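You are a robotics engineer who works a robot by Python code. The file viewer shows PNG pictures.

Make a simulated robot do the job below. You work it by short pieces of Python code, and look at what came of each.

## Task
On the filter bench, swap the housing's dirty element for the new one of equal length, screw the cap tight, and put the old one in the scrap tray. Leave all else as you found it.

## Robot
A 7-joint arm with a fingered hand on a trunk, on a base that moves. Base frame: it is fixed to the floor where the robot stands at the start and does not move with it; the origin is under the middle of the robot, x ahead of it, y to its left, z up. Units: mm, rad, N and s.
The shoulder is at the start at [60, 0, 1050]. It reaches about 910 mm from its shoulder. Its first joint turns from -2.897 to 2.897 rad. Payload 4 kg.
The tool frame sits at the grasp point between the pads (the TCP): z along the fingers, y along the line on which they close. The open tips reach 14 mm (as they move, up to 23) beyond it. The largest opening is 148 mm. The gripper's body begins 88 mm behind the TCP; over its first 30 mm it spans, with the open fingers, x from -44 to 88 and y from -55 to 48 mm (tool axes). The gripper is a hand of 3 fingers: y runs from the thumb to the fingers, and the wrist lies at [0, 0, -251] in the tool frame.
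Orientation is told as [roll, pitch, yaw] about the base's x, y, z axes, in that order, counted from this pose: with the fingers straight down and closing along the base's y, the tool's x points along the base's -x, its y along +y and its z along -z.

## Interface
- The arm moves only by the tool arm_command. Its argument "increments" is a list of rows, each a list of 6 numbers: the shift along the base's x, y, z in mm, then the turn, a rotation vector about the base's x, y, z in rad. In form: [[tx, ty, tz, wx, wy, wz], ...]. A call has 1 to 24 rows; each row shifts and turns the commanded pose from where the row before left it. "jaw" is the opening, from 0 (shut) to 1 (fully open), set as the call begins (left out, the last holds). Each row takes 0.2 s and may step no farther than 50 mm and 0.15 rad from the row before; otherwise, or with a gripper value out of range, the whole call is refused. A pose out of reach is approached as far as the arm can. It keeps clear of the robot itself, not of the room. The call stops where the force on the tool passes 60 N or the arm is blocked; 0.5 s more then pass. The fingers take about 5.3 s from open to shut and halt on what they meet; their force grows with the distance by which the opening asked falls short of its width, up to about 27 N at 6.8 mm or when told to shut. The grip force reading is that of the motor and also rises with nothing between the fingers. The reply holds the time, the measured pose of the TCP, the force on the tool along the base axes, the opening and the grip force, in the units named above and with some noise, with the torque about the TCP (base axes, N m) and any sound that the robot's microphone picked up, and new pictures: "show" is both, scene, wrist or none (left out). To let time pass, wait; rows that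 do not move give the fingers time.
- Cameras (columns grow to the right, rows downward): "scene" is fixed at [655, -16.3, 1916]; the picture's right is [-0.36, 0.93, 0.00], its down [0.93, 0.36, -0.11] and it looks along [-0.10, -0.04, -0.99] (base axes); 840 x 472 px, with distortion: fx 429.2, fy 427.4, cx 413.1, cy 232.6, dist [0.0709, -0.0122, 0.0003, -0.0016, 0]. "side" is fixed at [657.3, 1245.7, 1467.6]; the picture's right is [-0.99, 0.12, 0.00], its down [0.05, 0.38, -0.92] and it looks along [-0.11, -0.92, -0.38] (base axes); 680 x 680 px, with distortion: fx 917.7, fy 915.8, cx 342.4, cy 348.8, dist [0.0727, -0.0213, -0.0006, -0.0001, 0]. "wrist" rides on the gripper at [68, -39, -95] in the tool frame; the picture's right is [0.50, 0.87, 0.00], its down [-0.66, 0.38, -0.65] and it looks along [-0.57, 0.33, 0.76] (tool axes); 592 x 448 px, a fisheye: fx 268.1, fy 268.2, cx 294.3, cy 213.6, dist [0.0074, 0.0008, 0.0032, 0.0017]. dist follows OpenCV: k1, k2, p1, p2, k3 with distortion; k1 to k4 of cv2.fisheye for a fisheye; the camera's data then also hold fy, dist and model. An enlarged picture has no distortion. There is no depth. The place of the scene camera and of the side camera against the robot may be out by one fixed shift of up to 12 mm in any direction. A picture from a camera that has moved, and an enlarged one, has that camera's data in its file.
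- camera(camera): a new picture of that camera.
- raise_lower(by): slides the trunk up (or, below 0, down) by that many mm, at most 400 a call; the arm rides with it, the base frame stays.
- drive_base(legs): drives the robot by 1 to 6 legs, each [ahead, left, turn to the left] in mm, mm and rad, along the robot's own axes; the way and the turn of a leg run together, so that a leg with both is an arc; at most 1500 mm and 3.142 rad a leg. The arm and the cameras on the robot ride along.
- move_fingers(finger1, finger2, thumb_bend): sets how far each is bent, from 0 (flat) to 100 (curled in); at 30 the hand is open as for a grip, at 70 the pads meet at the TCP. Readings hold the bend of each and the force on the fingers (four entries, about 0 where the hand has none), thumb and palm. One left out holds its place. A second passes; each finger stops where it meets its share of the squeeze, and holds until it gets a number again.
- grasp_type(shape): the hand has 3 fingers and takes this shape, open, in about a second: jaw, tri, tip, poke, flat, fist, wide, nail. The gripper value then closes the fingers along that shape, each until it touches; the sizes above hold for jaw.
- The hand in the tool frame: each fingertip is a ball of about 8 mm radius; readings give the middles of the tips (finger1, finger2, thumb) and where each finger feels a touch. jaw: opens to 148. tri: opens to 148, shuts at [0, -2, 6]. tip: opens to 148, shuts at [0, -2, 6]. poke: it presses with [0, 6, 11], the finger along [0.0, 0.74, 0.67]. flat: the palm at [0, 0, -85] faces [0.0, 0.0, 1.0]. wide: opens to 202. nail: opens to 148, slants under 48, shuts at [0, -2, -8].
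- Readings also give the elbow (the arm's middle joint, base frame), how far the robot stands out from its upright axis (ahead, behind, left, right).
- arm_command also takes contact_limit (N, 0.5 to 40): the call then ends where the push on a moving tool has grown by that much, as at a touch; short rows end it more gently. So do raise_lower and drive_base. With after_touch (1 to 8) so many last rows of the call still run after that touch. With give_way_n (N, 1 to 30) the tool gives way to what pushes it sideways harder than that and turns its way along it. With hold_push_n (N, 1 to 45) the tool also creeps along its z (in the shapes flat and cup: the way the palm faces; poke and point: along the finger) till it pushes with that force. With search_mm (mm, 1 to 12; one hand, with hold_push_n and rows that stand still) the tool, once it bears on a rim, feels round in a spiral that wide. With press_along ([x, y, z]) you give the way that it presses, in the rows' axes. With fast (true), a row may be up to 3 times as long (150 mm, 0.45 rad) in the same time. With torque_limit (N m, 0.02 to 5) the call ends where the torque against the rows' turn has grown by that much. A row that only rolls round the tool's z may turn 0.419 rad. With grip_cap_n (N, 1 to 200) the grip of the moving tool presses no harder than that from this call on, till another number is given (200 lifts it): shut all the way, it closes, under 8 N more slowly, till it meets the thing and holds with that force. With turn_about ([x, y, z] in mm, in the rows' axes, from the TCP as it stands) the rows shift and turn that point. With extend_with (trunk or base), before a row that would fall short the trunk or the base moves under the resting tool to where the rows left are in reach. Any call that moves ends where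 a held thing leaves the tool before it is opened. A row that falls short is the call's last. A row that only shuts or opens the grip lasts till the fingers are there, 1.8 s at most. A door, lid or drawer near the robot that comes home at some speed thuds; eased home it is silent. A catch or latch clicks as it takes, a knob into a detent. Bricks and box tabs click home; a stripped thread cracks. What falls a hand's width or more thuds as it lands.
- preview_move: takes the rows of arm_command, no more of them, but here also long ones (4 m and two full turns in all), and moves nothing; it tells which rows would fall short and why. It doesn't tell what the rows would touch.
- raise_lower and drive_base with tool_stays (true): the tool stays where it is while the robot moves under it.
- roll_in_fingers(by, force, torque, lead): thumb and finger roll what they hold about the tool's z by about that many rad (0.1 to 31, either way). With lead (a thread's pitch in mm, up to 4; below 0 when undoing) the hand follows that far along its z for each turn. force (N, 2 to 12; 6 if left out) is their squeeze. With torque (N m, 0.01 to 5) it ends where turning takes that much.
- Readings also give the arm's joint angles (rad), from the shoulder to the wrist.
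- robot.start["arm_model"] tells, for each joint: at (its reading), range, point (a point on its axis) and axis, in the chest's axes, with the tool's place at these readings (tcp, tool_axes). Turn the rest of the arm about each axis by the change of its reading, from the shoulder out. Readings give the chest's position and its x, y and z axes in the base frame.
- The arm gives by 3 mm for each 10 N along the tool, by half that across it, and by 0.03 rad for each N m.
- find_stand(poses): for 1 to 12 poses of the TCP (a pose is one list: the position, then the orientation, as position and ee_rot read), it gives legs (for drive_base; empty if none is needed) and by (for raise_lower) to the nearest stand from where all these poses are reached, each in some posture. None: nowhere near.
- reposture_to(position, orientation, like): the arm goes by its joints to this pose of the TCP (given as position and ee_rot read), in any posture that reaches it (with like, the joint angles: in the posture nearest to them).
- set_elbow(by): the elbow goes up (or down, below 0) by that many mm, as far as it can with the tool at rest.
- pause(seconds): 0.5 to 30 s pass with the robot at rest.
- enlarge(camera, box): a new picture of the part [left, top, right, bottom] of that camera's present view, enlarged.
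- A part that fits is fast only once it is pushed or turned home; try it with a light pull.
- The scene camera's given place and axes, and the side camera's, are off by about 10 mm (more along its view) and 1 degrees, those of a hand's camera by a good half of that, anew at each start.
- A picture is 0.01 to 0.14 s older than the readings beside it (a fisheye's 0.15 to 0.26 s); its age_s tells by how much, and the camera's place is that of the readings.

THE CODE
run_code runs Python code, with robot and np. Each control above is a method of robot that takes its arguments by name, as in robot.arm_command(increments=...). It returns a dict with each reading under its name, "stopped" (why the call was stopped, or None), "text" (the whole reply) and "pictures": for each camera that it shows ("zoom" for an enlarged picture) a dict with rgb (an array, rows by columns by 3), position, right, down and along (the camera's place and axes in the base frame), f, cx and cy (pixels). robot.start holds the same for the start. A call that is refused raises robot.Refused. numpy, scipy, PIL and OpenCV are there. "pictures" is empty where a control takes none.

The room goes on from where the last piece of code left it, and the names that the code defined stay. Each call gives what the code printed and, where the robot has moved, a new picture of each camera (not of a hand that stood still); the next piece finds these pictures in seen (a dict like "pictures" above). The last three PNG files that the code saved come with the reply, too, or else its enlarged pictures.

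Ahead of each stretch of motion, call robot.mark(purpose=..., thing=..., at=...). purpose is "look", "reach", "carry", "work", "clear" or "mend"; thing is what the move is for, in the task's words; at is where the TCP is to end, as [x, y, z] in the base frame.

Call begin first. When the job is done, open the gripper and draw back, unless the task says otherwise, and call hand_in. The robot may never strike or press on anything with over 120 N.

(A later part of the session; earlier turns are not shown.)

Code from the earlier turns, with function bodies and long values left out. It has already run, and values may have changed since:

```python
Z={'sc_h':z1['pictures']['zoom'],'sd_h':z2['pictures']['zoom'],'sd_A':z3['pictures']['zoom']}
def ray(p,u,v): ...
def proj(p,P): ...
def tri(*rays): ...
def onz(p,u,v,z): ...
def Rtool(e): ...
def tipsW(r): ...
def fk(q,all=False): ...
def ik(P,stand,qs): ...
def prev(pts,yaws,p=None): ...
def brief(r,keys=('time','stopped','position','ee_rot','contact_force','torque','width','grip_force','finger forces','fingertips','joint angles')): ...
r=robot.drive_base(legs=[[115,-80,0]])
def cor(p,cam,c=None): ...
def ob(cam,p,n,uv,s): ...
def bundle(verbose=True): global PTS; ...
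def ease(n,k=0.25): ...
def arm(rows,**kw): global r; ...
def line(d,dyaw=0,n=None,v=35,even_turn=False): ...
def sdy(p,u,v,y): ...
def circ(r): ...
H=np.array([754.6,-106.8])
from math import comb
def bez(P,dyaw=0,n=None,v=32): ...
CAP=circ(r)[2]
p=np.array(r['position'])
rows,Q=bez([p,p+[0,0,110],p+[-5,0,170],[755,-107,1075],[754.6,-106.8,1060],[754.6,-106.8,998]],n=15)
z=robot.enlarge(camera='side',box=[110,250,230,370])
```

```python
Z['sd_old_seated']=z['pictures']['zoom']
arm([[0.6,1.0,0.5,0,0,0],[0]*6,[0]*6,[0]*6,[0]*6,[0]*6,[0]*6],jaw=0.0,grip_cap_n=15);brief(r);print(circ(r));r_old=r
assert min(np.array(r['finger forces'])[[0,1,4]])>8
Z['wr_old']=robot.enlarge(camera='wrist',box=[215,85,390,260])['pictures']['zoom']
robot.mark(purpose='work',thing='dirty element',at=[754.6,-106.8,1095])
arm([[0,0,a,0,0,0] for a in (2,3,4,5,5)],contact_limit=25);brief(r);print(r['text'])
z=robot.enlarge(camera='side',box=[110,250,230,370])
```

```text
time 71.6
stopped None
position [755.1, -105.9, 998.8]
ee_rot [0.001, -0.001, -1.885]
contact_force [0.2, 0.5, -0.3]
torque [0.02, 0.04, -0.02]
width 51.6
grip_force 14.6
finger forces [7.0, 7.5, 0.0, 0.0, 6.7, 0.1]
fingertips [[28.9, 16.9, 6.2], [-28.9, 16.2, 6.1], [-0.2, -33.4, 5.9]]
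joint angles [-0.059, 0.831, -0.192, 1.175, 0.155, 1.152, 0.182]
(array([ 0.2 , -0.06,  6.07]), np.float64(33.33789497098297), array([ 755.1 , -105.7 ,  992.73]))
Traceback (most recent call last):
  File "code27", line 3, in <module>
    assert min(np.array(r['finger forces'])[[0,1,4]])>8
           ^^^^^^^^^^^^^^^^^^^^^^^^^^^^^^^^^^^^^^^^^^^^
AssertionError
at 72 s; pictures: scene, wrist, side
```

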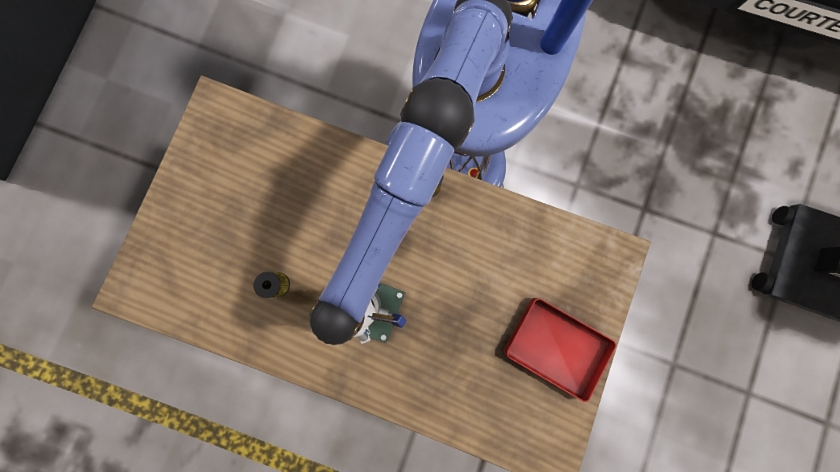

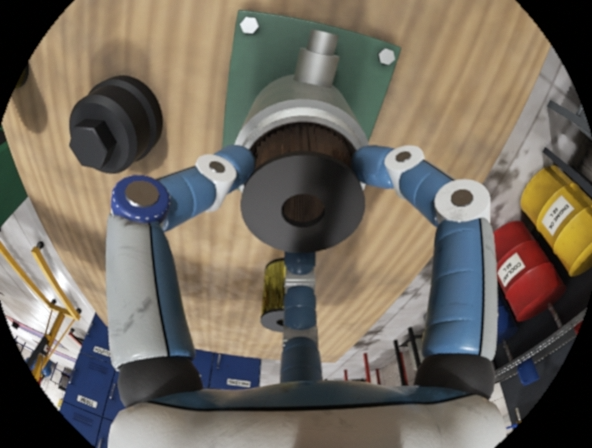

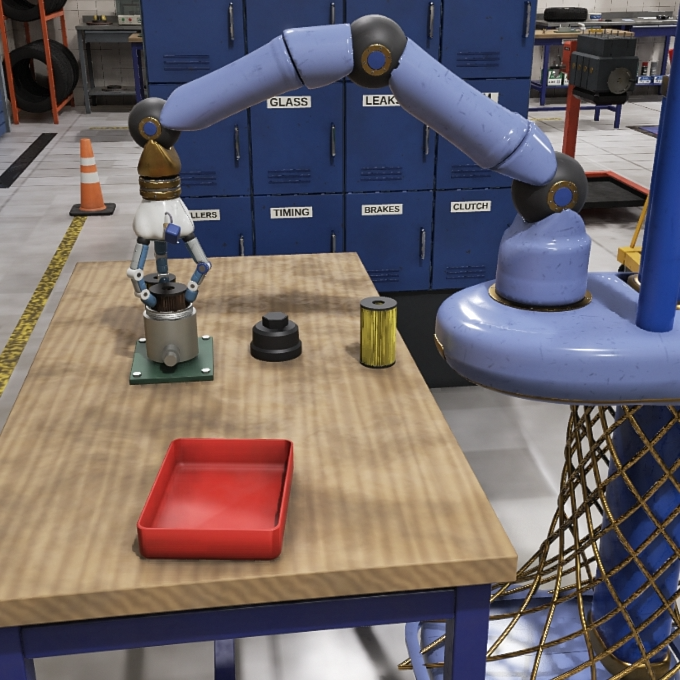

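```python
Z['wr_old']=robot.enlarge(camera='wrist',box=[215,85,390,260])['pictures']['zoom']
robot.mark(purpose='work',thing='dirty element',at=[754.6,-106.8,1095])
arm([[0,0,a,0,0,0] for a in (2,3,4,5,5)],contact_limit=14);print(r['text'])
z=robot.enlarge(camera='side',box=[110,250,230,370])
```

```text
time: 73.1
position: [752.5, -106.4, 1017.9]
ee_rot: [0.001, -0.001, -1.885]
contact_force: [-0.3, -0.2, 0.0]
torque: [-0.01, 0.03, 0.02]
width: 51.6
grip_force: 14.8
shape: jaw
bend: [57.0, 57.0, 56.0]
finger forces: [12.7, 12.9, 0.1, 0.0, 12.7, 0.0]
fingertips: [[28.0, 17.0, 4.9], [-27.7, 16.2, 5.8], [-0.6, -32.8, 5.3]]
touch: [[23.4, 13.6, 5.0], [-24.4, 13.0, 5.6], [0.3, -27.5, 4.8]]
joint angles: [-0.059, 0.805, -0.194, 1.155, 0.15, 1.194, 0.183]
elbow: [441.1, -70.4, 1353.4]
joints allow a turn about the tool's z of: [3.142, -3.665]
trunk travel left (down, up): [-582.0, 8.0]
robot x, y, heading: [115.8, -81.2, 0.004]
stands out: [699.0, 344.0, 340.0, 325.0]
chest position: [114.2, -80.7, 1146.2]
chest axes: [[1.0, 0.0016, -0.0001], [-0.0016, 1.0, 0.0], [0.0001, 0.0, 1.0]]
at 73 s; pictures: scene, wrist, side, 089_zoom.png, 091_zoom.png
```

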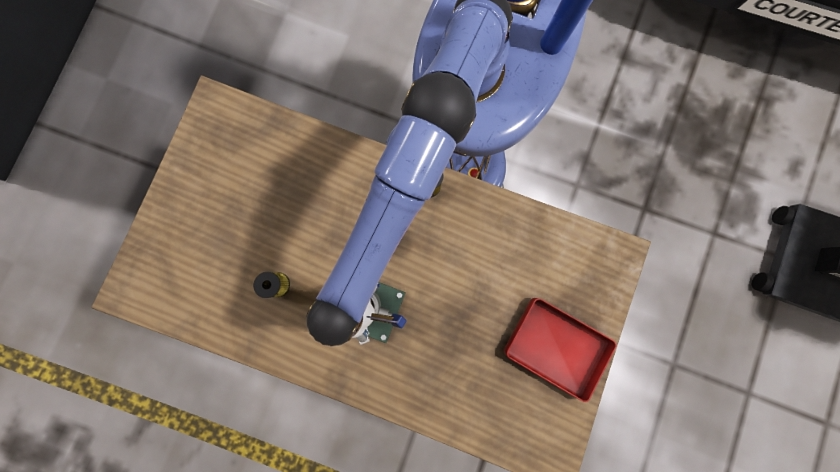

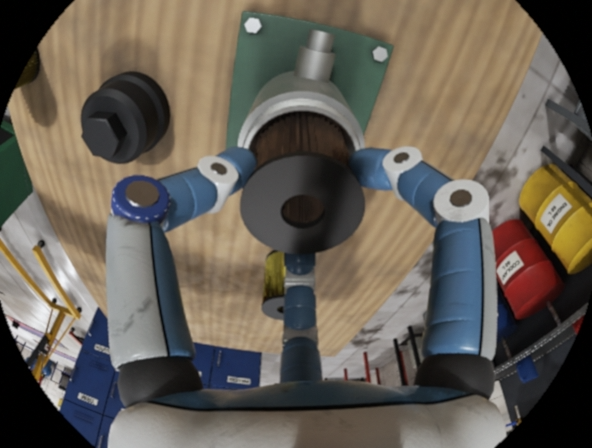

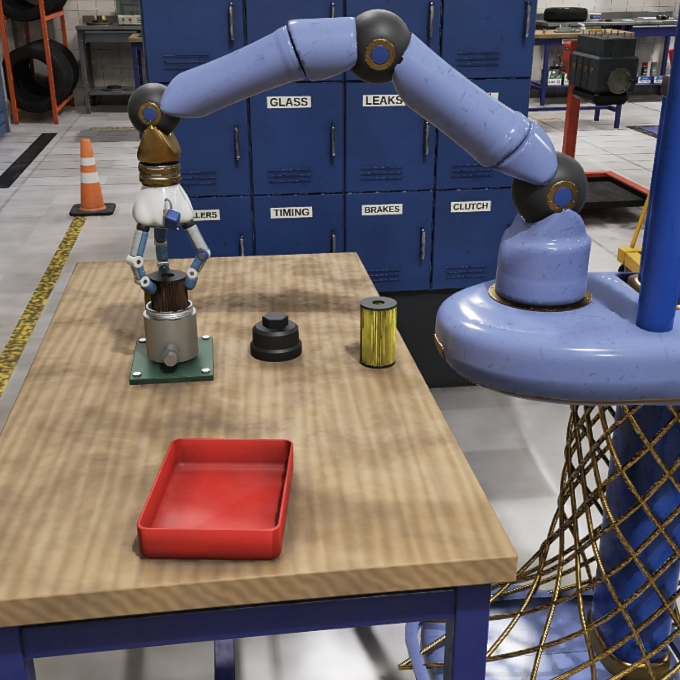

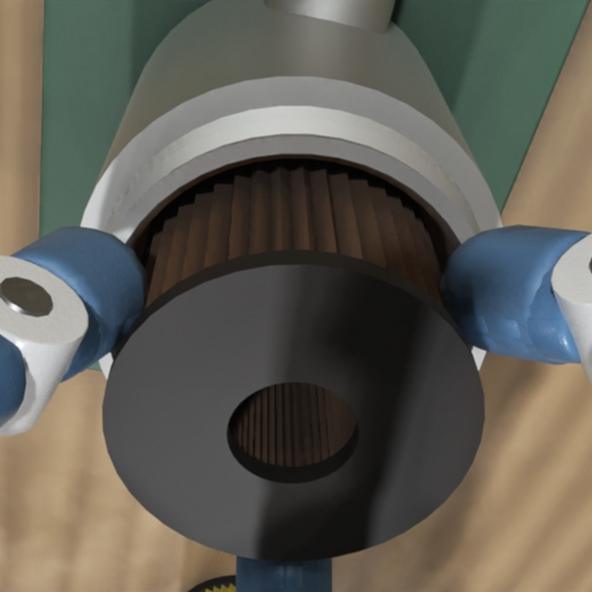

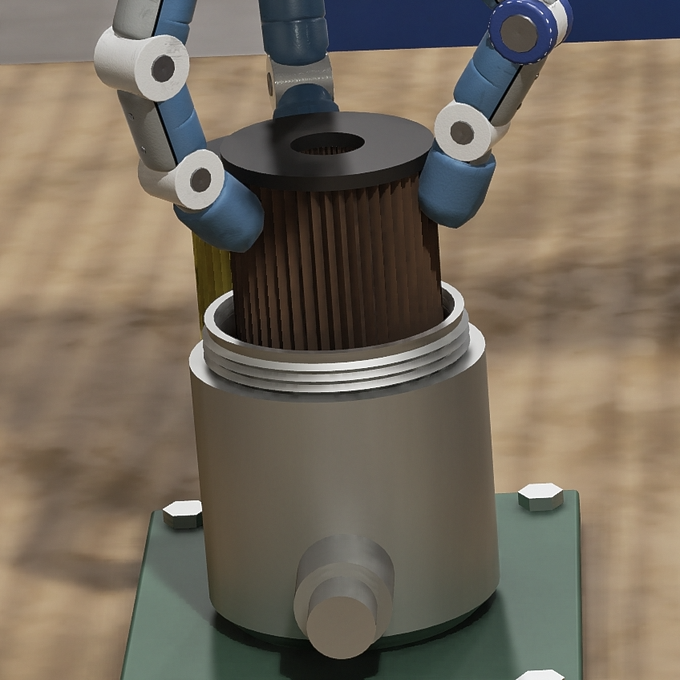

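```python
robot.mark(purpose='carry',thing='dirty element',at=[665,310,975])
arm(line([0.5,0,76],0,6));brief(r)
z=robot.enlarge(camera='side',box=[105,205,235,335]);Z['sd_oldup']=z['pictures']['zoom']
Z['wr_oldup']=robot.enlarge(camera='wrist',box=[215,45,390,260])['pictures']['zoom'];r_oldup=r
```

```text
time 74.8
stopped None
position [753.9, -107.2, 1094.3]
ee_rot [0.001, -0.001, -1.885]
contact_force [-0.1, -0.6, 0.0]
torque [0.02, 0.0, 0.03]
width 51.6
grip_force 15.2
finger forces [12.5, 12.9, 0.1, 0.1, 12.8, 0.0]
fingertips [[28.0, 17.0, 4.9], [-27.7, 16.2, 5.8], [-0.6, -32.8, 5.3]]
joint angles [-0.054, 0.756, -0.199, 1.007, 0.138, 1.391, 0.199]
at 75 s; pictures: scene, wrist, side, 094_zoom.png, 095_zoom.png
```

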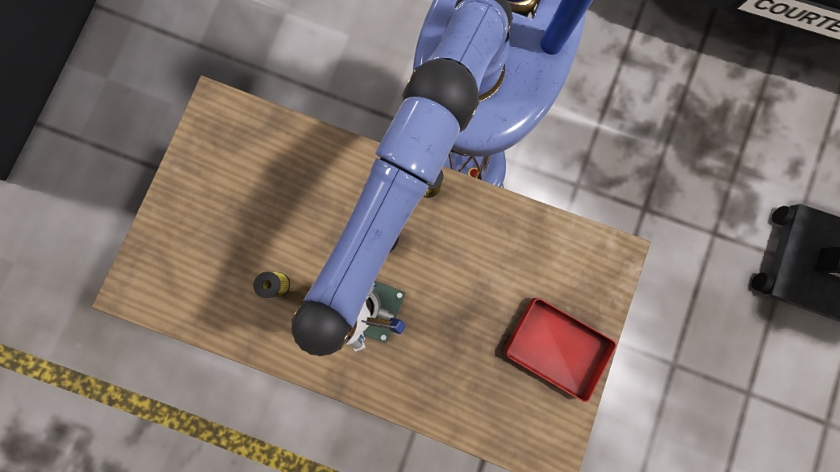

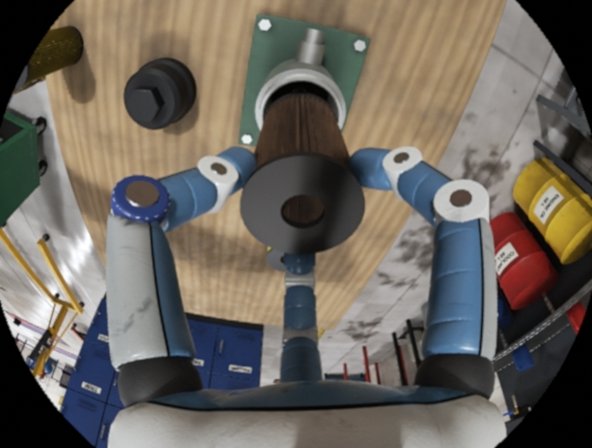

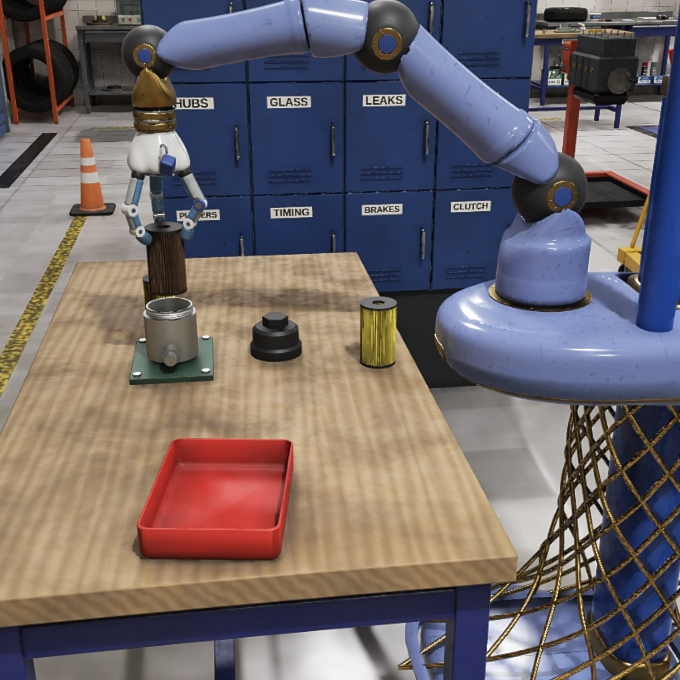

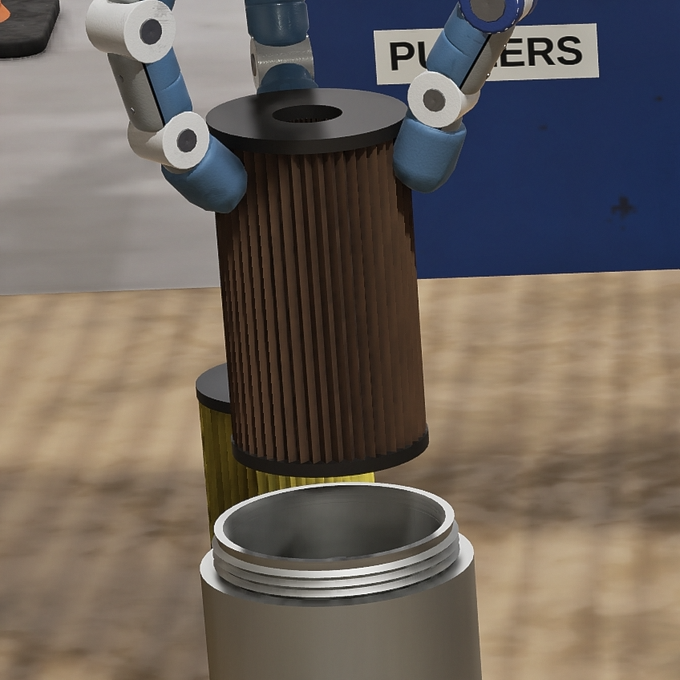

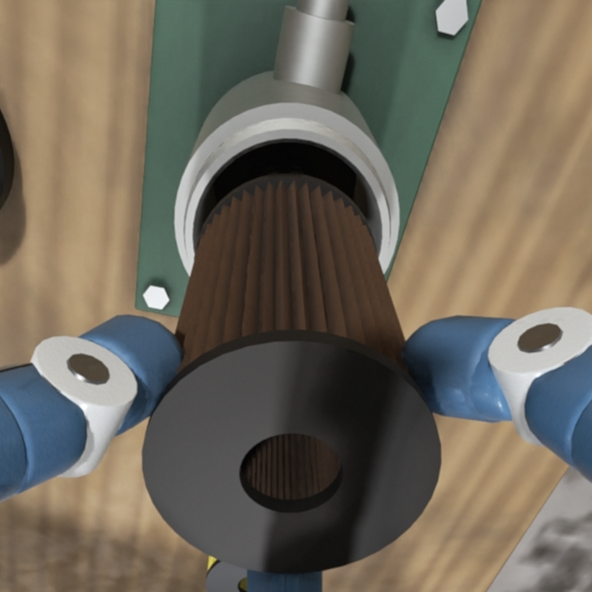

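```python
t=sdy(Z['sd_oldup'],308,141,-107+28.3);b=sdy(Z['sd_oldup'],331,477,-107+28.3);print('old',t,b,t[2]-b[2])
t=sdy(Z['sd_A'],331,219,-71+28.3);b=sdy(Z['sd_A'],326,559,-71+28.3);print('A',t,b,t[2]-b[2])
print('B',PTS['B'][2]-882)
TR=[]
for n,(u,v),(u2,v2) in [('tray -x-y',(322,183),(297,262)),('tray -x+y',(511,291),(276,410)),('tray+x+y',(438,434),(42,407)),('tray +x-y',(244,319),(101,260))]:
    P=tri(ray(cor(Z['sc_T'],'scene'),u,v),ray(cor(Z['sd_T'],'side'),u2,v2));TR.append(P[0]);print(n,P)
print(np.mean(TR,0))
p=np.array(r['position'])
def pv(pts,yaws=None):
    q=np.array(r['position']);rows=[]
    for i,P in enumerate(pts):
        P=np.array(P,float);rows.append([float(a) for a in P-q]+[0,0,float(yaws[i]) if yaws else 0]);q=P
    print(robot.preview_move(increments=rows)['text'])
pv([(675,310,1070),(675,310,976),(675,310,1030),(434,-71,1030),(434,-71,975),(434,-71,1090),(754,-107,1095)])
```

```text
old [ 751.55  -78.7  1100.92] [ 752.31  -78.7  1001.57] 99.35597294069453
A [438.66 -42.7  980.85] [438.56 -42.7  881.25] 99.60692978731561
B 75.59981746172912
tray -x-y (array([589.72, 247.95, 921.65]), [0.22179749952768132, 0.2217974995280202])
tray -x+y (array([617.86, 445.47, 922.33]), [0.5508841901978301, 0.5508841901978289])
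tray+x+y (array([765.04, 424.77, 922.91]), [0.10997553545124356, 0.10997553545098812])
tray +x-y (array([736.11, 223.96, 920.2 ]), [1.3159111030147397, 1.315911103014878])
[677.18 335.54 921.77]
every row is in reach
fingertips at the last pose, as now bent (base frame): [[780.0, -85.0, 1089.0], [762.0, -138.0, 1088.0], [724.0, -96.0, 1089.0]]
at 75 s; pictures: scene, wrist, side
```

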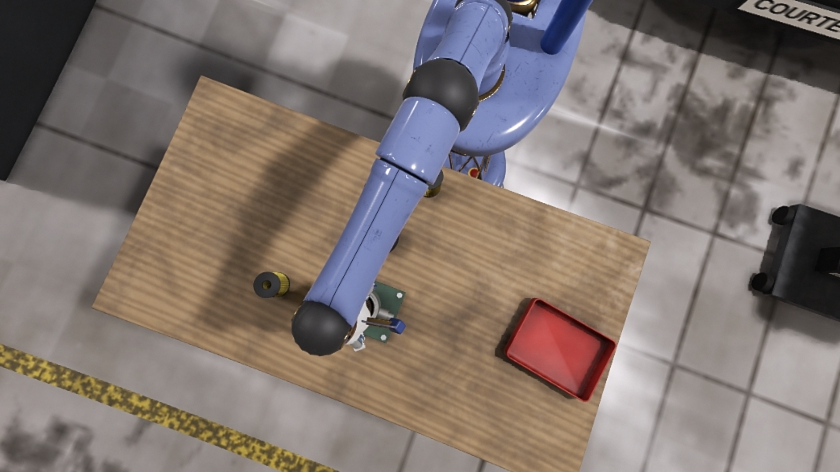

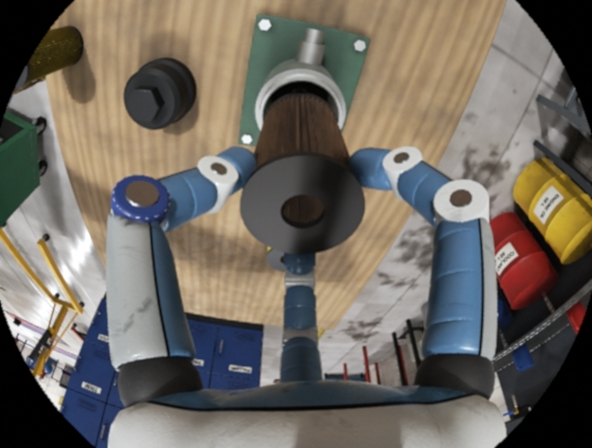

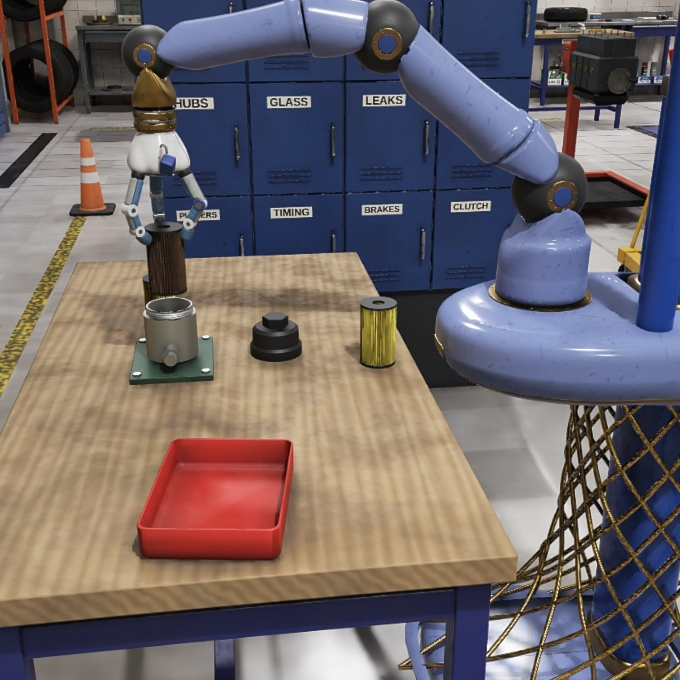

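```python
p=np.array(r['position'])
robot.mark(purpose='carry',thing='dirty element',at=[655,50,975])
rows,Q=bez([p,[675,20,1096],[655,50,1092],[655,50,984]],n=11);print(Q)
arm(rows);brief(r,('stopped','position','contact_force'))
assert r['stopped'] is None
arm([[0,0,-2.5,0,0,0]]*2+[[0,0,-1.5,0,0,0]]*8,contact_limit=3);brief(r)
z=robot.enlarge(camera='side',box=[170,310,300,440])
z=robot.enlarge(camera='scene',box=[290,265,430,345]);Z['sc_empty']=z['pictures']['zoom']
```

```text
[[ 753.9  -107.2  1094.3 ]
 [ 748.88  -99.11 1094.4 ]
 [ 738.35  -82.17 1094.54]
 [ 723.19  -57.82 1094.38]
 [ 708.    -33.51 1093.33]
 [ 692.84   -9.35 1090.35]
 [ 678.07   14.05 1083.04]
 [ 665.52   33.76 1066.87]
 [ 658.38   44.83 1041.63]
 [ 655.64   49.03 1013.44]
 [ 655.06   49.92  993.52]
 [ 655.     50.    984.  ]]
stopped None
position [656.4, 50.9, 983.8]
contact_force [-0.5, -0.2, -0.4]
time 79.6
stopped stopped in row 8: the force on the tool changed by as much as was asked; the commanded pose now lies on the row's line, as far along as the tool got
position [655.8, 50.3, 972.3]
ee_rot [0.001, -0.001, -1.885]
contact_force [0.0, 0.6, 1.1]
torque [0.05, 0.03, 0.03]
width 51.1
grip_force 15.0
finger forces [13.0, 13.2, 0.0, 0.0, 13.5, 0.0]
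fingertips [[28.0, 15.9, 4.8], [-27.7, 16.2, 5.8], [-0.3, -31.6, 4.8]]
joint angles [-0.37, 0.627, -0.147, 1.63, 0.11, 0.894, 0.497]
at 80 s; pictures: scene, wrist, side, 101_zoom.png, 102_zoom.png
```

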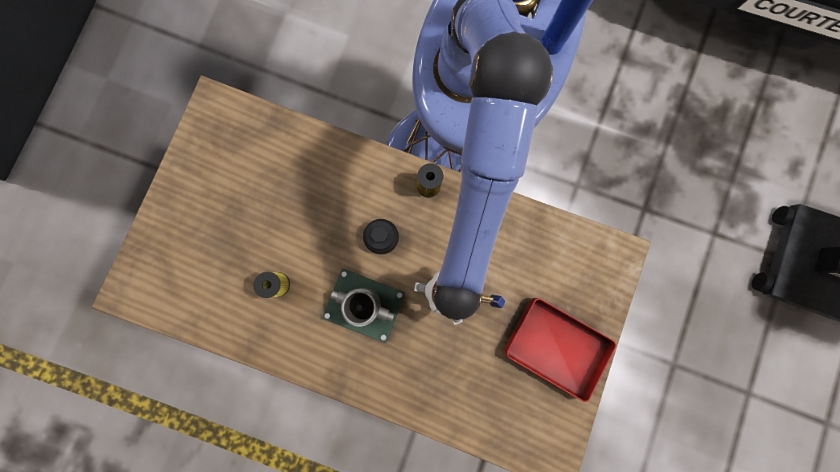

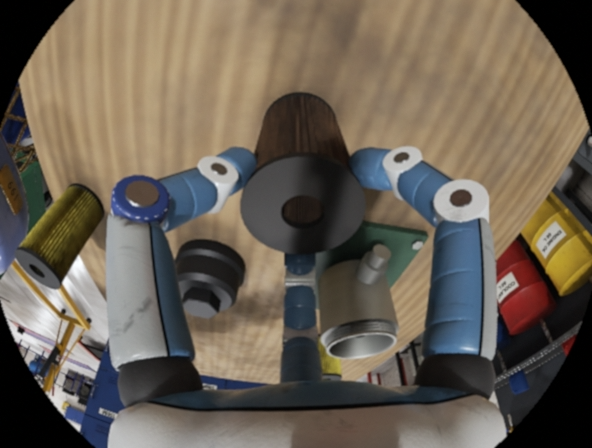

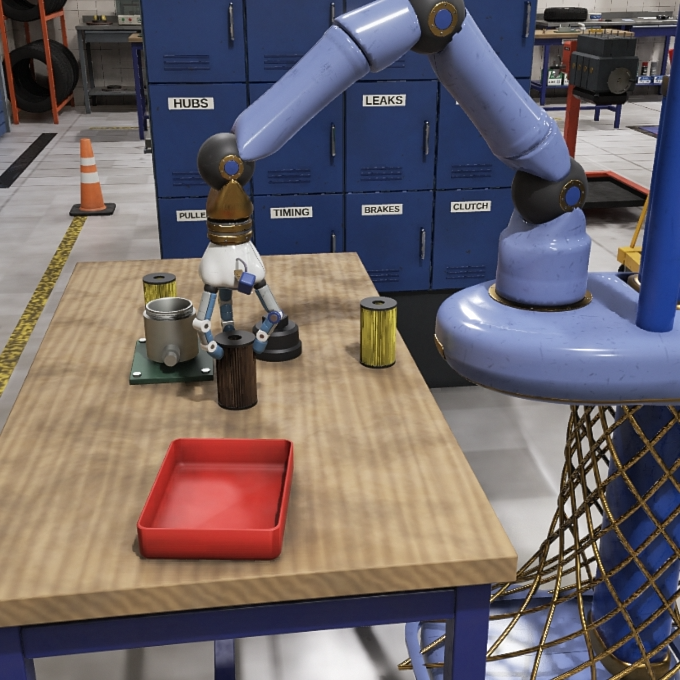

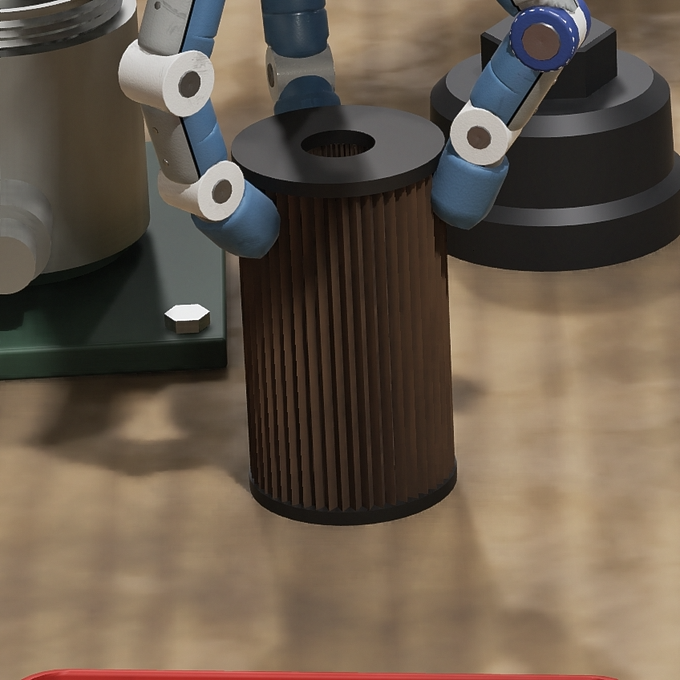

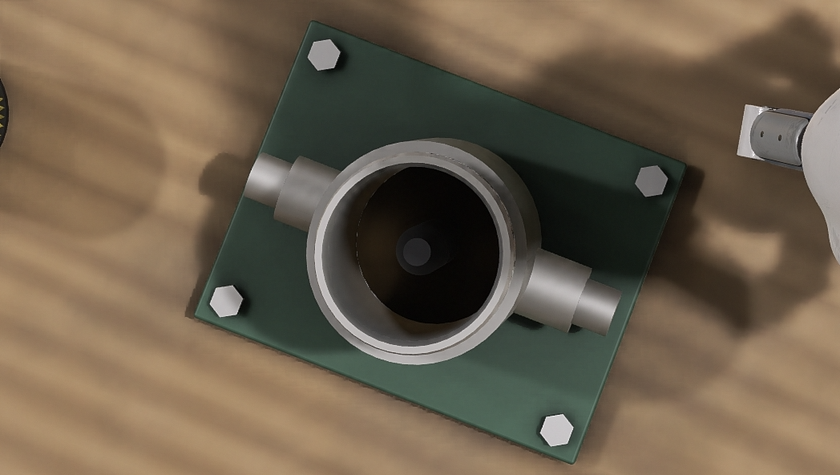

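```python
OLD=circ(r)[2];r_olddown=r;print(OLD)
p=np.array([655.3,50.2,972.6])
robot.mark(purpose='clear',thing='dirty element',at=[655,50,973])
arm([[0]*6],jaw=0.58);brief(r,('stopped','position','width'))
A=PTS['A'].copy()
robot.mark(purpose='reach',thing='new element of equal length',at=[433.8,-71.1,974])
rows,Q=bez([p,p+[0,0,70],p+[0,0,85],[A[0],A[1],1055],[A[0],A[1],1040],[A[0],A[1],974]],n=15);print(Q)
print(robot.preview_move(increments=[[float(a) for a in x] for x in rows])['text'])
arm(rows);brief(r)
z=robot.enlarge(camera='side',box=[320,260,440,380])
```

```text
[656.17  50.24 967.17]
stopped None
position [655.7, 50.3, 972.0]
width 84.4
[[ 655.3    50.2   972.6 ]
 [ 655.27   50.19  980.41]
 [ 654.51   49.77  995.54]
 [ 647.91   46.16 1016.52]
 [ 628.79   35.69 1032.84]
 [ 605.66   23.02 1040.73]
 [ 581.73    9.92 1044.67]
 [ 557.6    -3.29 1046.29]
 [ 533.41  -16.53 1046.15]
 [ 509.29  -29.74 1044.28]
 [ 485.37  -42.83 1040.24]
 [ 462.16  -55.54 1032.63]
 [ 442.29  -66.42 1017.41]
 [ 434.7   -70.58  996.93]
 [ 433.78  -71.08  981.81]
 [ 433.75  -71.1   974.  ]]
every row is in reach
fingertips at the last pose, as now bent (base frame): [[472.0, -37.0, 968.0], [445.0, -119.0, 968.0], [387.0, -55.0, 969.0]]
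time 84.5
stopped None
position [433.7, -72.1, 974.0]
ee_rot [0.001, -0.001, -1.885]
contact_force [-0.1, -0.2, -0.2]
torque [0.04, -0.03, 0.01]
width 84.9
grip_force 0.0
finger forces [0.0, 0.1, 0.0, 0.0, 0.0, 0.1]
fingertips [[43.9, 24.3, 5.2], [-44.7, 25.2, 6.4], [0.2, -51.1, 5.8]]
joint angles [-0.274, 0.07, -0.244, 2.519, 0.031, 0.555, 0.321]
at 85 s; pictures: scene, wrist, side, 107_zoom.png
```

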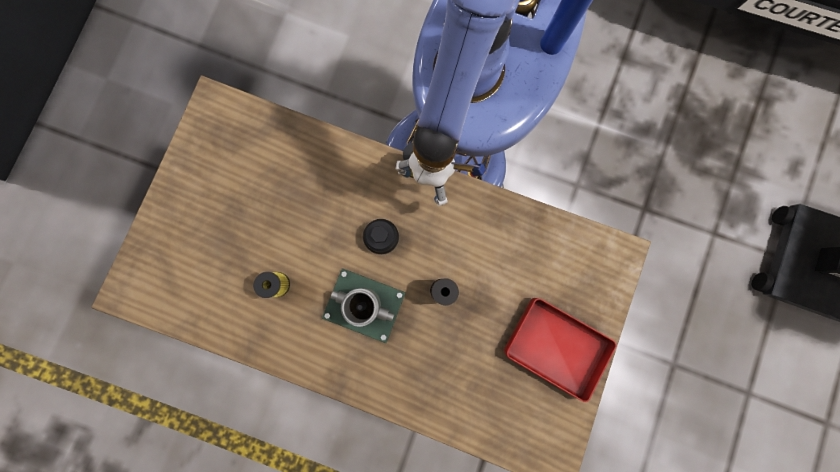

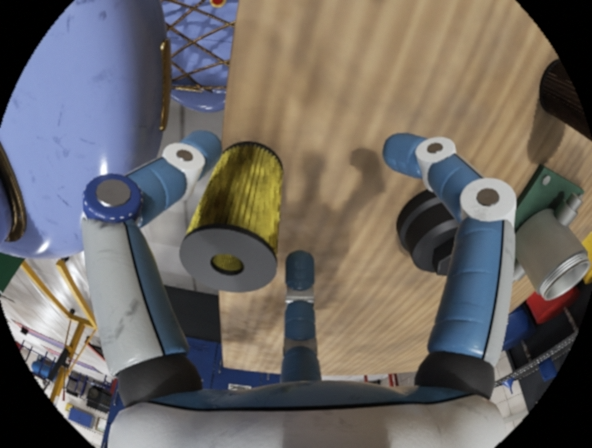

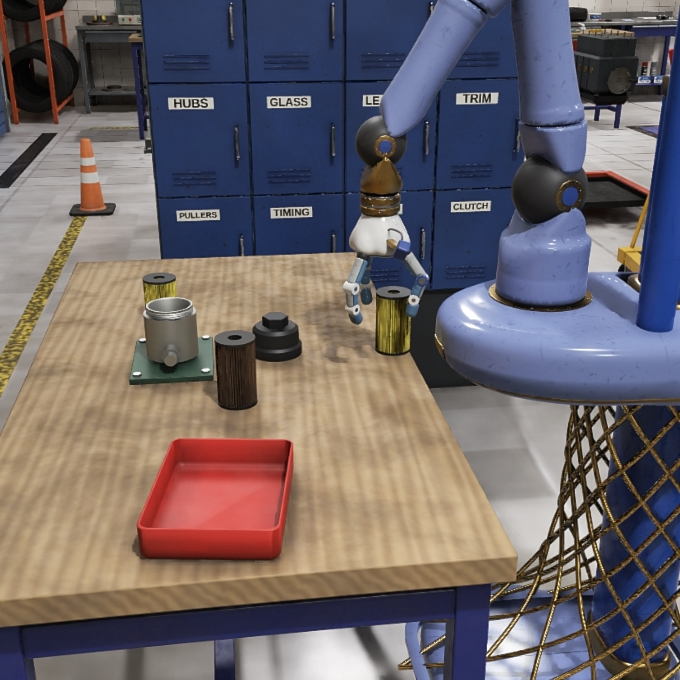

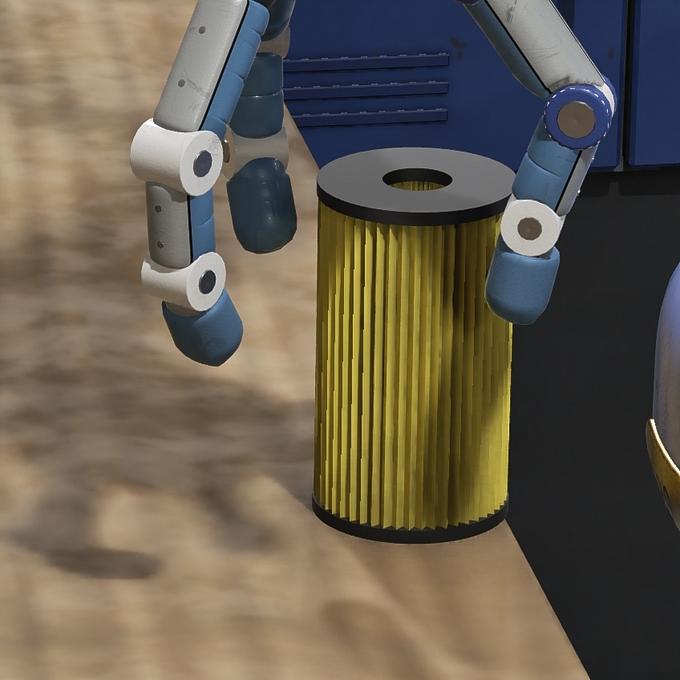

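```python
print(r['text'])
Z['sd_A2']=z['pictures']['zoom']
z=robot.enlarge(camera='wrist',box=[160,120,340,310]);Z['wr_A2']=z['pictures']['zoom']
print(tri(ray(cor(Z['sd_A2'],'side'),417,179),ray(cor(seen['wrist'],'wrist'),227,263)))
print(onz(cor(Z['sd_A2'],'side'),417,179,980.7),onz(cor(seen['wrist'],'wrist'),227,263,980.7))
print(tipsW(r))
z=robot.enlarge(camera='side',box=[320,260,440,380])
```

```text
time: 84.5
position: [433.7, -72.1, 974.0]
ee_rot: [0.001, -0.001, -1.885]
contact_force: [-0.1, -0.2, -0.2]
torque: [0.04, -0.03, 0.01]
width: 84.9
grip_force: 0.0
shape: jaw
bend: [47.0, 47.0, 47.0]
finger forces: [0.0, 0.1, 0.0, 0.0, 0.0, 0.1]
fingertips: [[43.9, 24.3, 5.2], [-44.7, 25.2, 6.4], [0.2, -51.1, 5.8]]
joint angles: [-0.274, 0.07, -0.244, 2.519, 0.031, 0.555, 0.321]
elbow: [233.4, -72.1, 1479.6]
joints allow a turn about the tool's z of: [2.793, -3.316]
trunk travel left (down, up): [-582.0, 8.0]
robot x, y, heading: [115.8, -81.2, 0.004]
stands out: [386.0, 344.0, 340.0, 325.0]
chest position: [114.1, -80.7, 1146.2]
chest axes: [[1.0, 0.0016, -0.0001], [-0.0016, 1.0, -0.0001], [0.0001, 0.0001, 1.0]]
(array([ 402.85, -114.89,  982.08]), [0.19301964921856044, 0.1930196492185702])
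[ 401.97 -118.69  980.7 ] [ 402.85 -116.77  980.7 ]
[[ 470.38  -37.87  968.78]
 [ 443.86 -122.41  967.67]
 [ 385.17  -56.12  968.15]]
at 85 s; pictures: 109_zoom.png, 110_zoom.png
```

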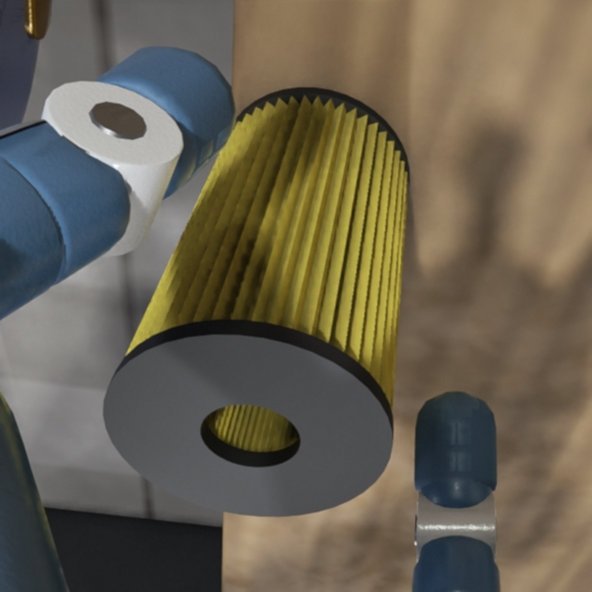

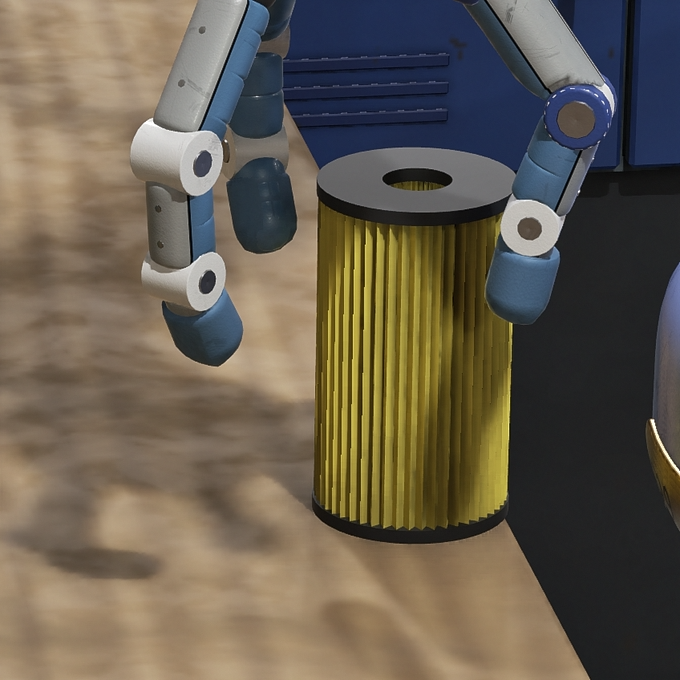

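```python
A=np.array([402.8,-115.5,980.7])
robot.mark(purpose='mend',thing='new element of equal length',at=[402.8,-115.5,974])
arm(line([2,-12,0],0,4),jaw=0.78);brief(r,('stopped','position','width','finger forces'))
r=robot.raise_lower(by=-65,tool_stays=True);brief(r,('stopped','position','ee_rot','joint angles','chest position','finger forces'))
rows=line(np.array([A[0],A[1],974])-r['position'],0,6)
print(robot.preview_move(increments=[[float(a) for a in x] for x in rows])['text'])
z=robot.enlarge(camera='side',box=[320,260,440,380])
```

```text
stopped None
position [438.4, -83.6, 973.2]
width 114.0
finger forces [0.0, 0.0, 0.0, 0.1, 0.0, 0.0]
stopped None
position [436.5, -82.3, 975.1]
ee_rot [0.002, -0.001, -1.885]
joint angles [-0.264, -0.106, -0.26, 2.428, -0.038, 0.817, 0.347]
chest position [113.1, -80.9, 1081.6]
finger forces [0.0, 0.0, 0.1, 0.0, 0.0, 0.0]
every row is in reach
fingertips at the last pose, as now bent (base frame): [[452.0, -72.0, 967.0], [417.0, -179.0, 967.0], [341.0, -96.0, 967.0]]
at 87 s; pictures: scene, wrist, side, 114_zoom.png
```

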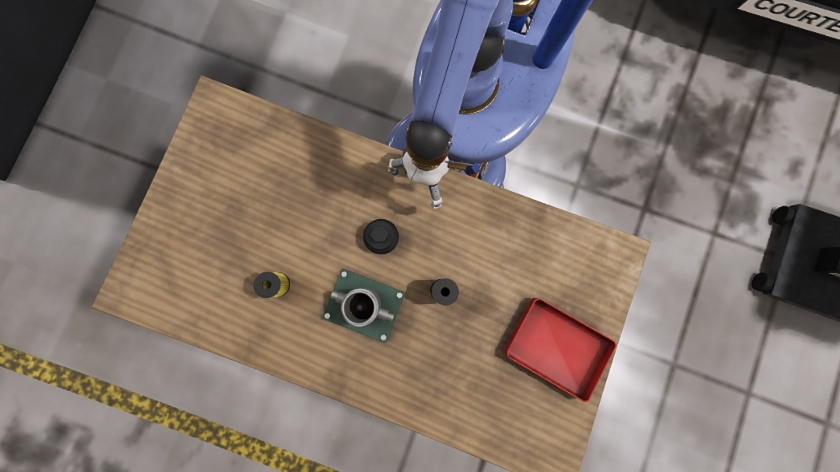

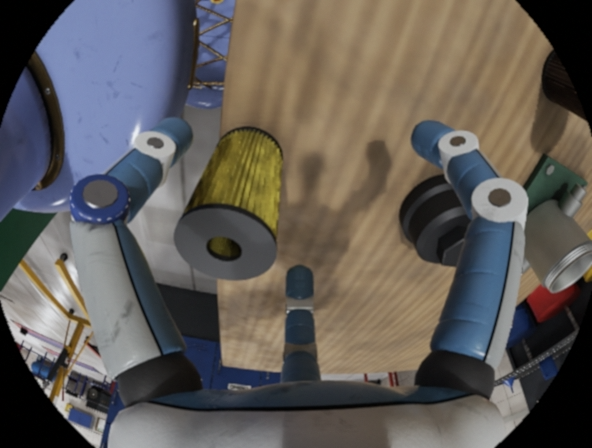

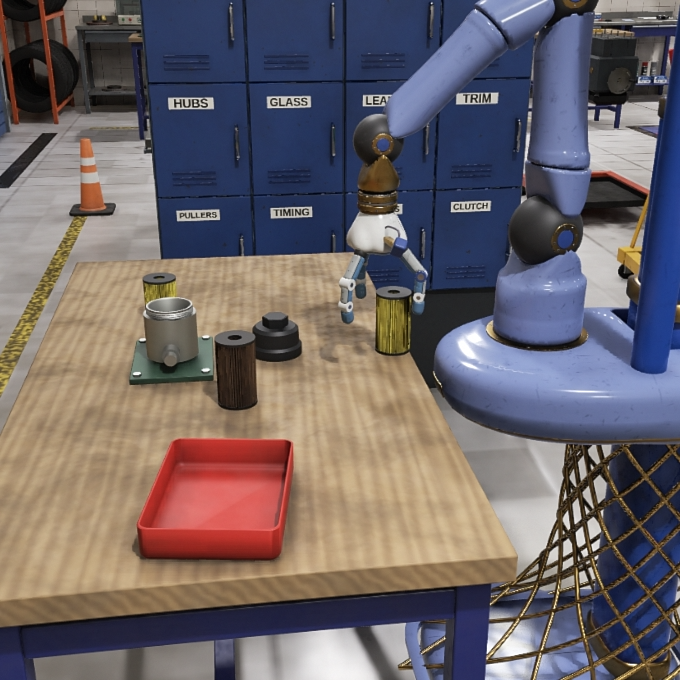

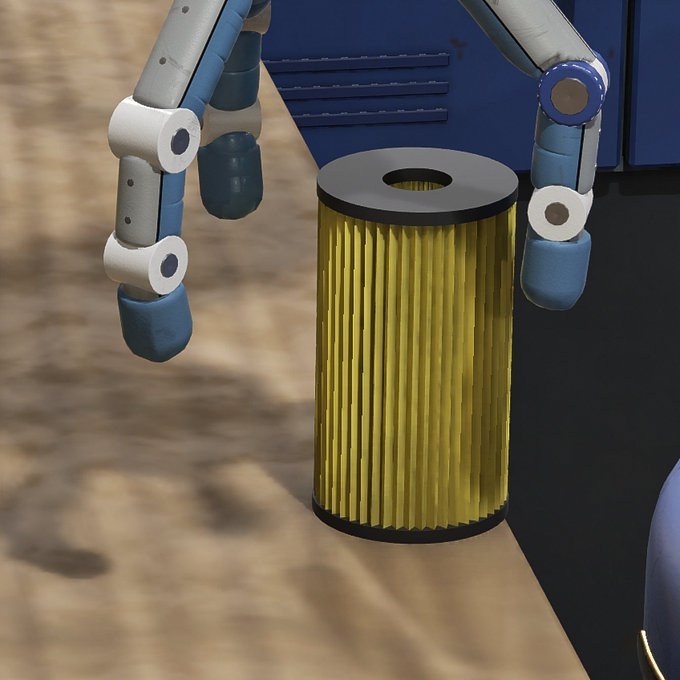

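```python
print(onz(cor(seen['wrist'],'wrist'),223,246.5,981.3))
robot.mark(purpose='reach',thing='new element of equal length',at=[402.8,-115.5,974])
rows=line(np.array([A[0],A[1],974])-np.array([436.5,-83,974.3]),0,6)
arm(rows);brief(r)
z=robot.enlarge(camera='side',box=[330,260,450,380])
Z['wr_A3']=robot.enlarge(camera='wrist',box=[215,85,390,260])['pictures']['zoom']
```

```text
[ 402.63 -115.67  981.3 ]
time 89.0
stopped None
position [402.4, -116.5, 972.8]
ee_rot [0.001, -0.001, -1.885]
contact_force [0.7, -0.7, 0.7]
torque [0.04, 0.0, -0.02]
width 114.5
grip_force 0.1
finger forces [0.0, 0.0, 0.0, 0.1, 0.0, 0.0]
fingertips [[56.8, 32.6, 5.9], [-56.2, 34.0, 6.5], [-0.3, -65.2, 5.3]]
joint angles [-0.202, -0.206, -0.323, 2.522, -0.089, 0.819, 0.262]
at 89 s; pictures: scene, wrist, side, 117_zoom.png, 118_zoom.png
```

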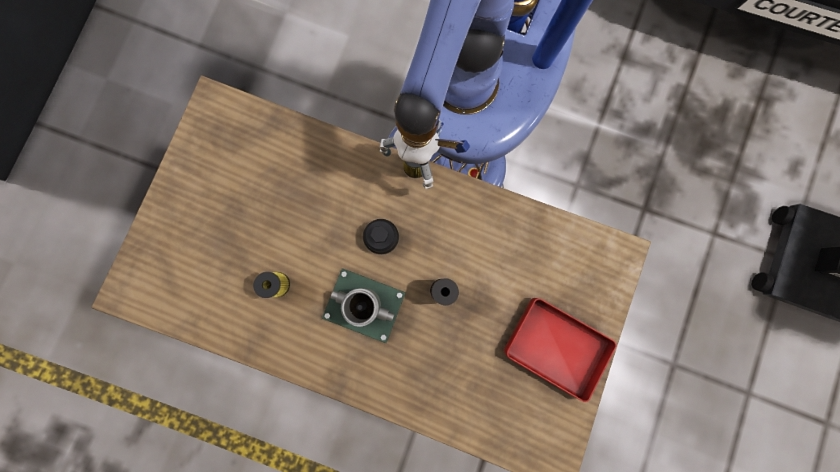

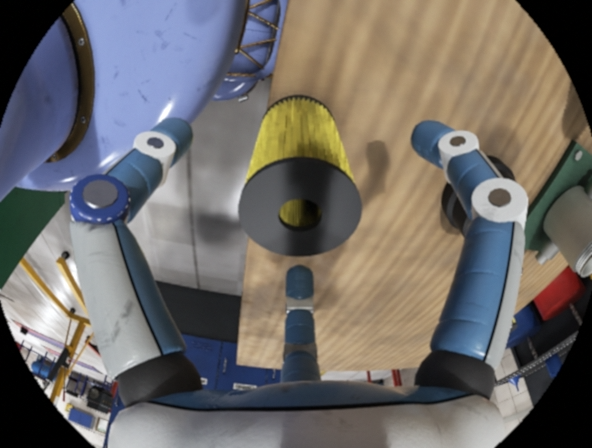

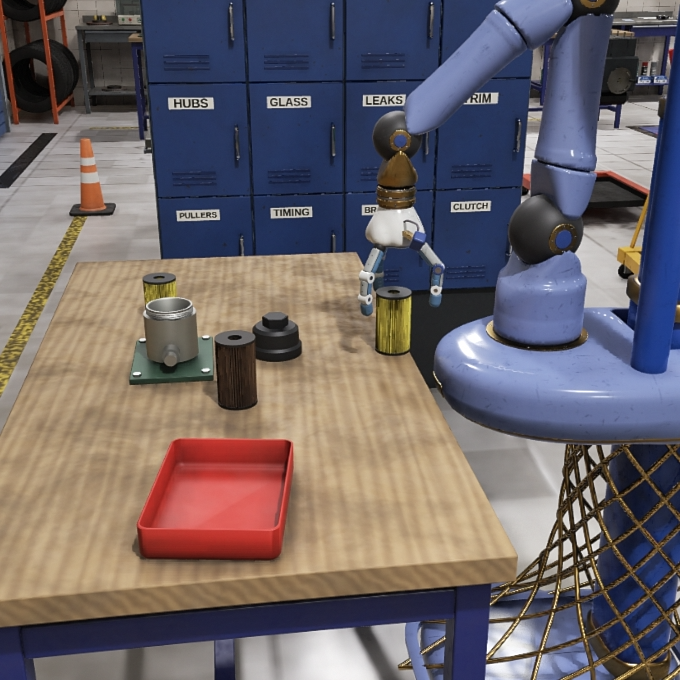

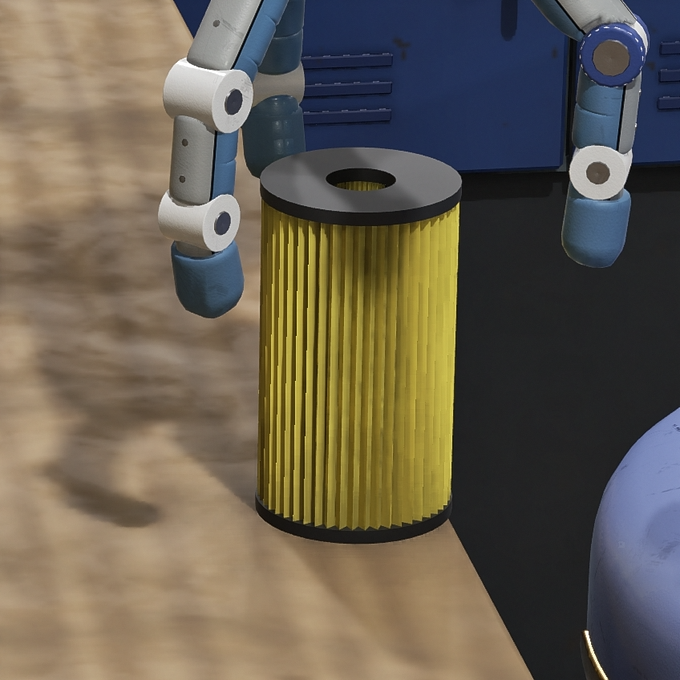

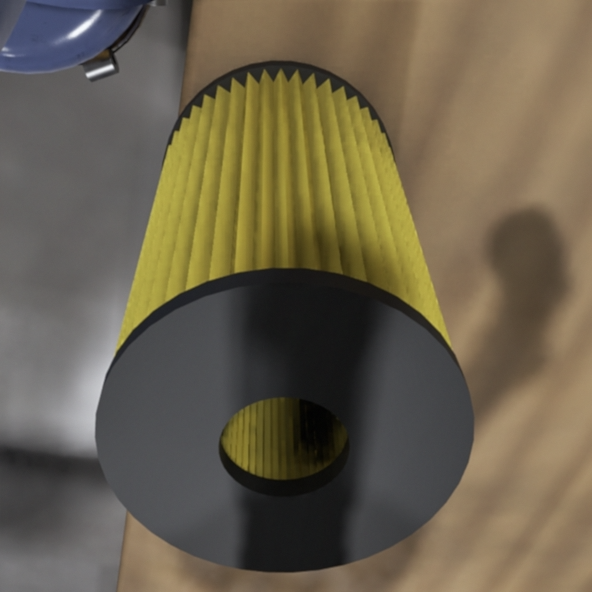

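```python
arm([[-0.6,0,0.4,0,0,0]]+[[0]*6]*13,jaw=0.0,grip_cap_n=15);brief(r);print(circ(r));r_new=r
assert min(np.array(r['finger forces'])[[0,1,4]])>5
robot.mark(purpose='carry',thing='new element of equal length',at=[754.6,-106.8,998])
r=robot.raise_lower(by=60);brief(r,('stopped','position','finger forces','trunk travel left (down, up)'))
assert r['stopped'] is None
p=np.array(r['position'])
rows,Q=bez([p,p+[25,0,60],[560,-112,1103],[754.6,-106.8,1102],[754.6,-106.8,1082]],n=14);print(Q)
arm(rows);brief(r)
z=robot.enlarge(camera='side',box=[105,205,235,335]);Z['sd_newup']=z['pictures']['zoom']
Z['wr_newup']=robot.enlarge(camera='wrist',box=[215,45,390,260])['pictures']['zoom'];r_newup=r
```

```text
time 94.8
stopped None
position [402.4, -116.4, 972.3]
ee_rot [0.001, -0.001, -1.885]
contact_force [-0.4, 0.1, 0.0]
torque [0.05, 0.02, -0.01]
width 52.5
grip_force 14.7
finger forces [13.1, 13.3, 0.0, 0.0, 12.7, 0.1]
fingertips [[28.1, 16.4, 5.2], [-28.3, 16.3, 6.1], [-0.2, -34.1, 4.9]]
joint angles [-0.202, -0.204, -0.323, 2.522, -0.089, 0.817, 0.262]
(array([-0.07, -0.99,  5.4 ]), np.float64(33.10658970941502), array([ 401.44, -116.17,  966.9 ]))
stopped None
position [401.6, -116.6, 1034.0]
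finger forces [13.1, 13.3, 0.0, 0.0, 12.7, 0.0]
trunk travel left (down, up) [-577.0, 13.0]
[[ 401.6  -116.6  1034.  ]
 [ 406.13 -116.56 1042.39]
 [ 419.05 -116.31 1056.03]
 [ 443.42 -115.69 1070.01]
 [ 474.32 -114.82 1080.28]
 [ 506.2  -113.9  1086.99]
 [ 538.48 -112.95 1091.49]
 [ 570.94 -112.01 1094.43]
 [ 603.48 -111.06 1096.17]
 [ 636.07 -110.12 1096.86]
 [ 668.66 -109.19 1096.52]
 [ 701.21 -108.27 1094.94]
 [ 729.21 -107.49 1091.93]
 [ 747.57 -106.99 1087.71]
 [ 754.6  -106.8  1082.  ]]
time 99.3
stopped None
position [755.2, -107.1, 1080.9]
ee_rot [-0.001, -0.003, -1.885]
contact_force [-0.9, 0.6, -0.3]
torque [-0.04, -0.03, 0.01]
width 52.0
grip_force 14.7
finger forces [13.0, 13.3, 0.1, 0.0, 12.9, 0.0]
fingertips [[28.1, 16.4, 5.2], [-28.3, 16.3, 6.1], [-0.2, -34.1, 4.9]]
joint angles [-0.086, 0.773, -0.267, 1.012, 0.188, 1.381, 0.171]
at 99 s; pictures: scene, wrist, side, 123_zoom.png, 124_zoom.png
```

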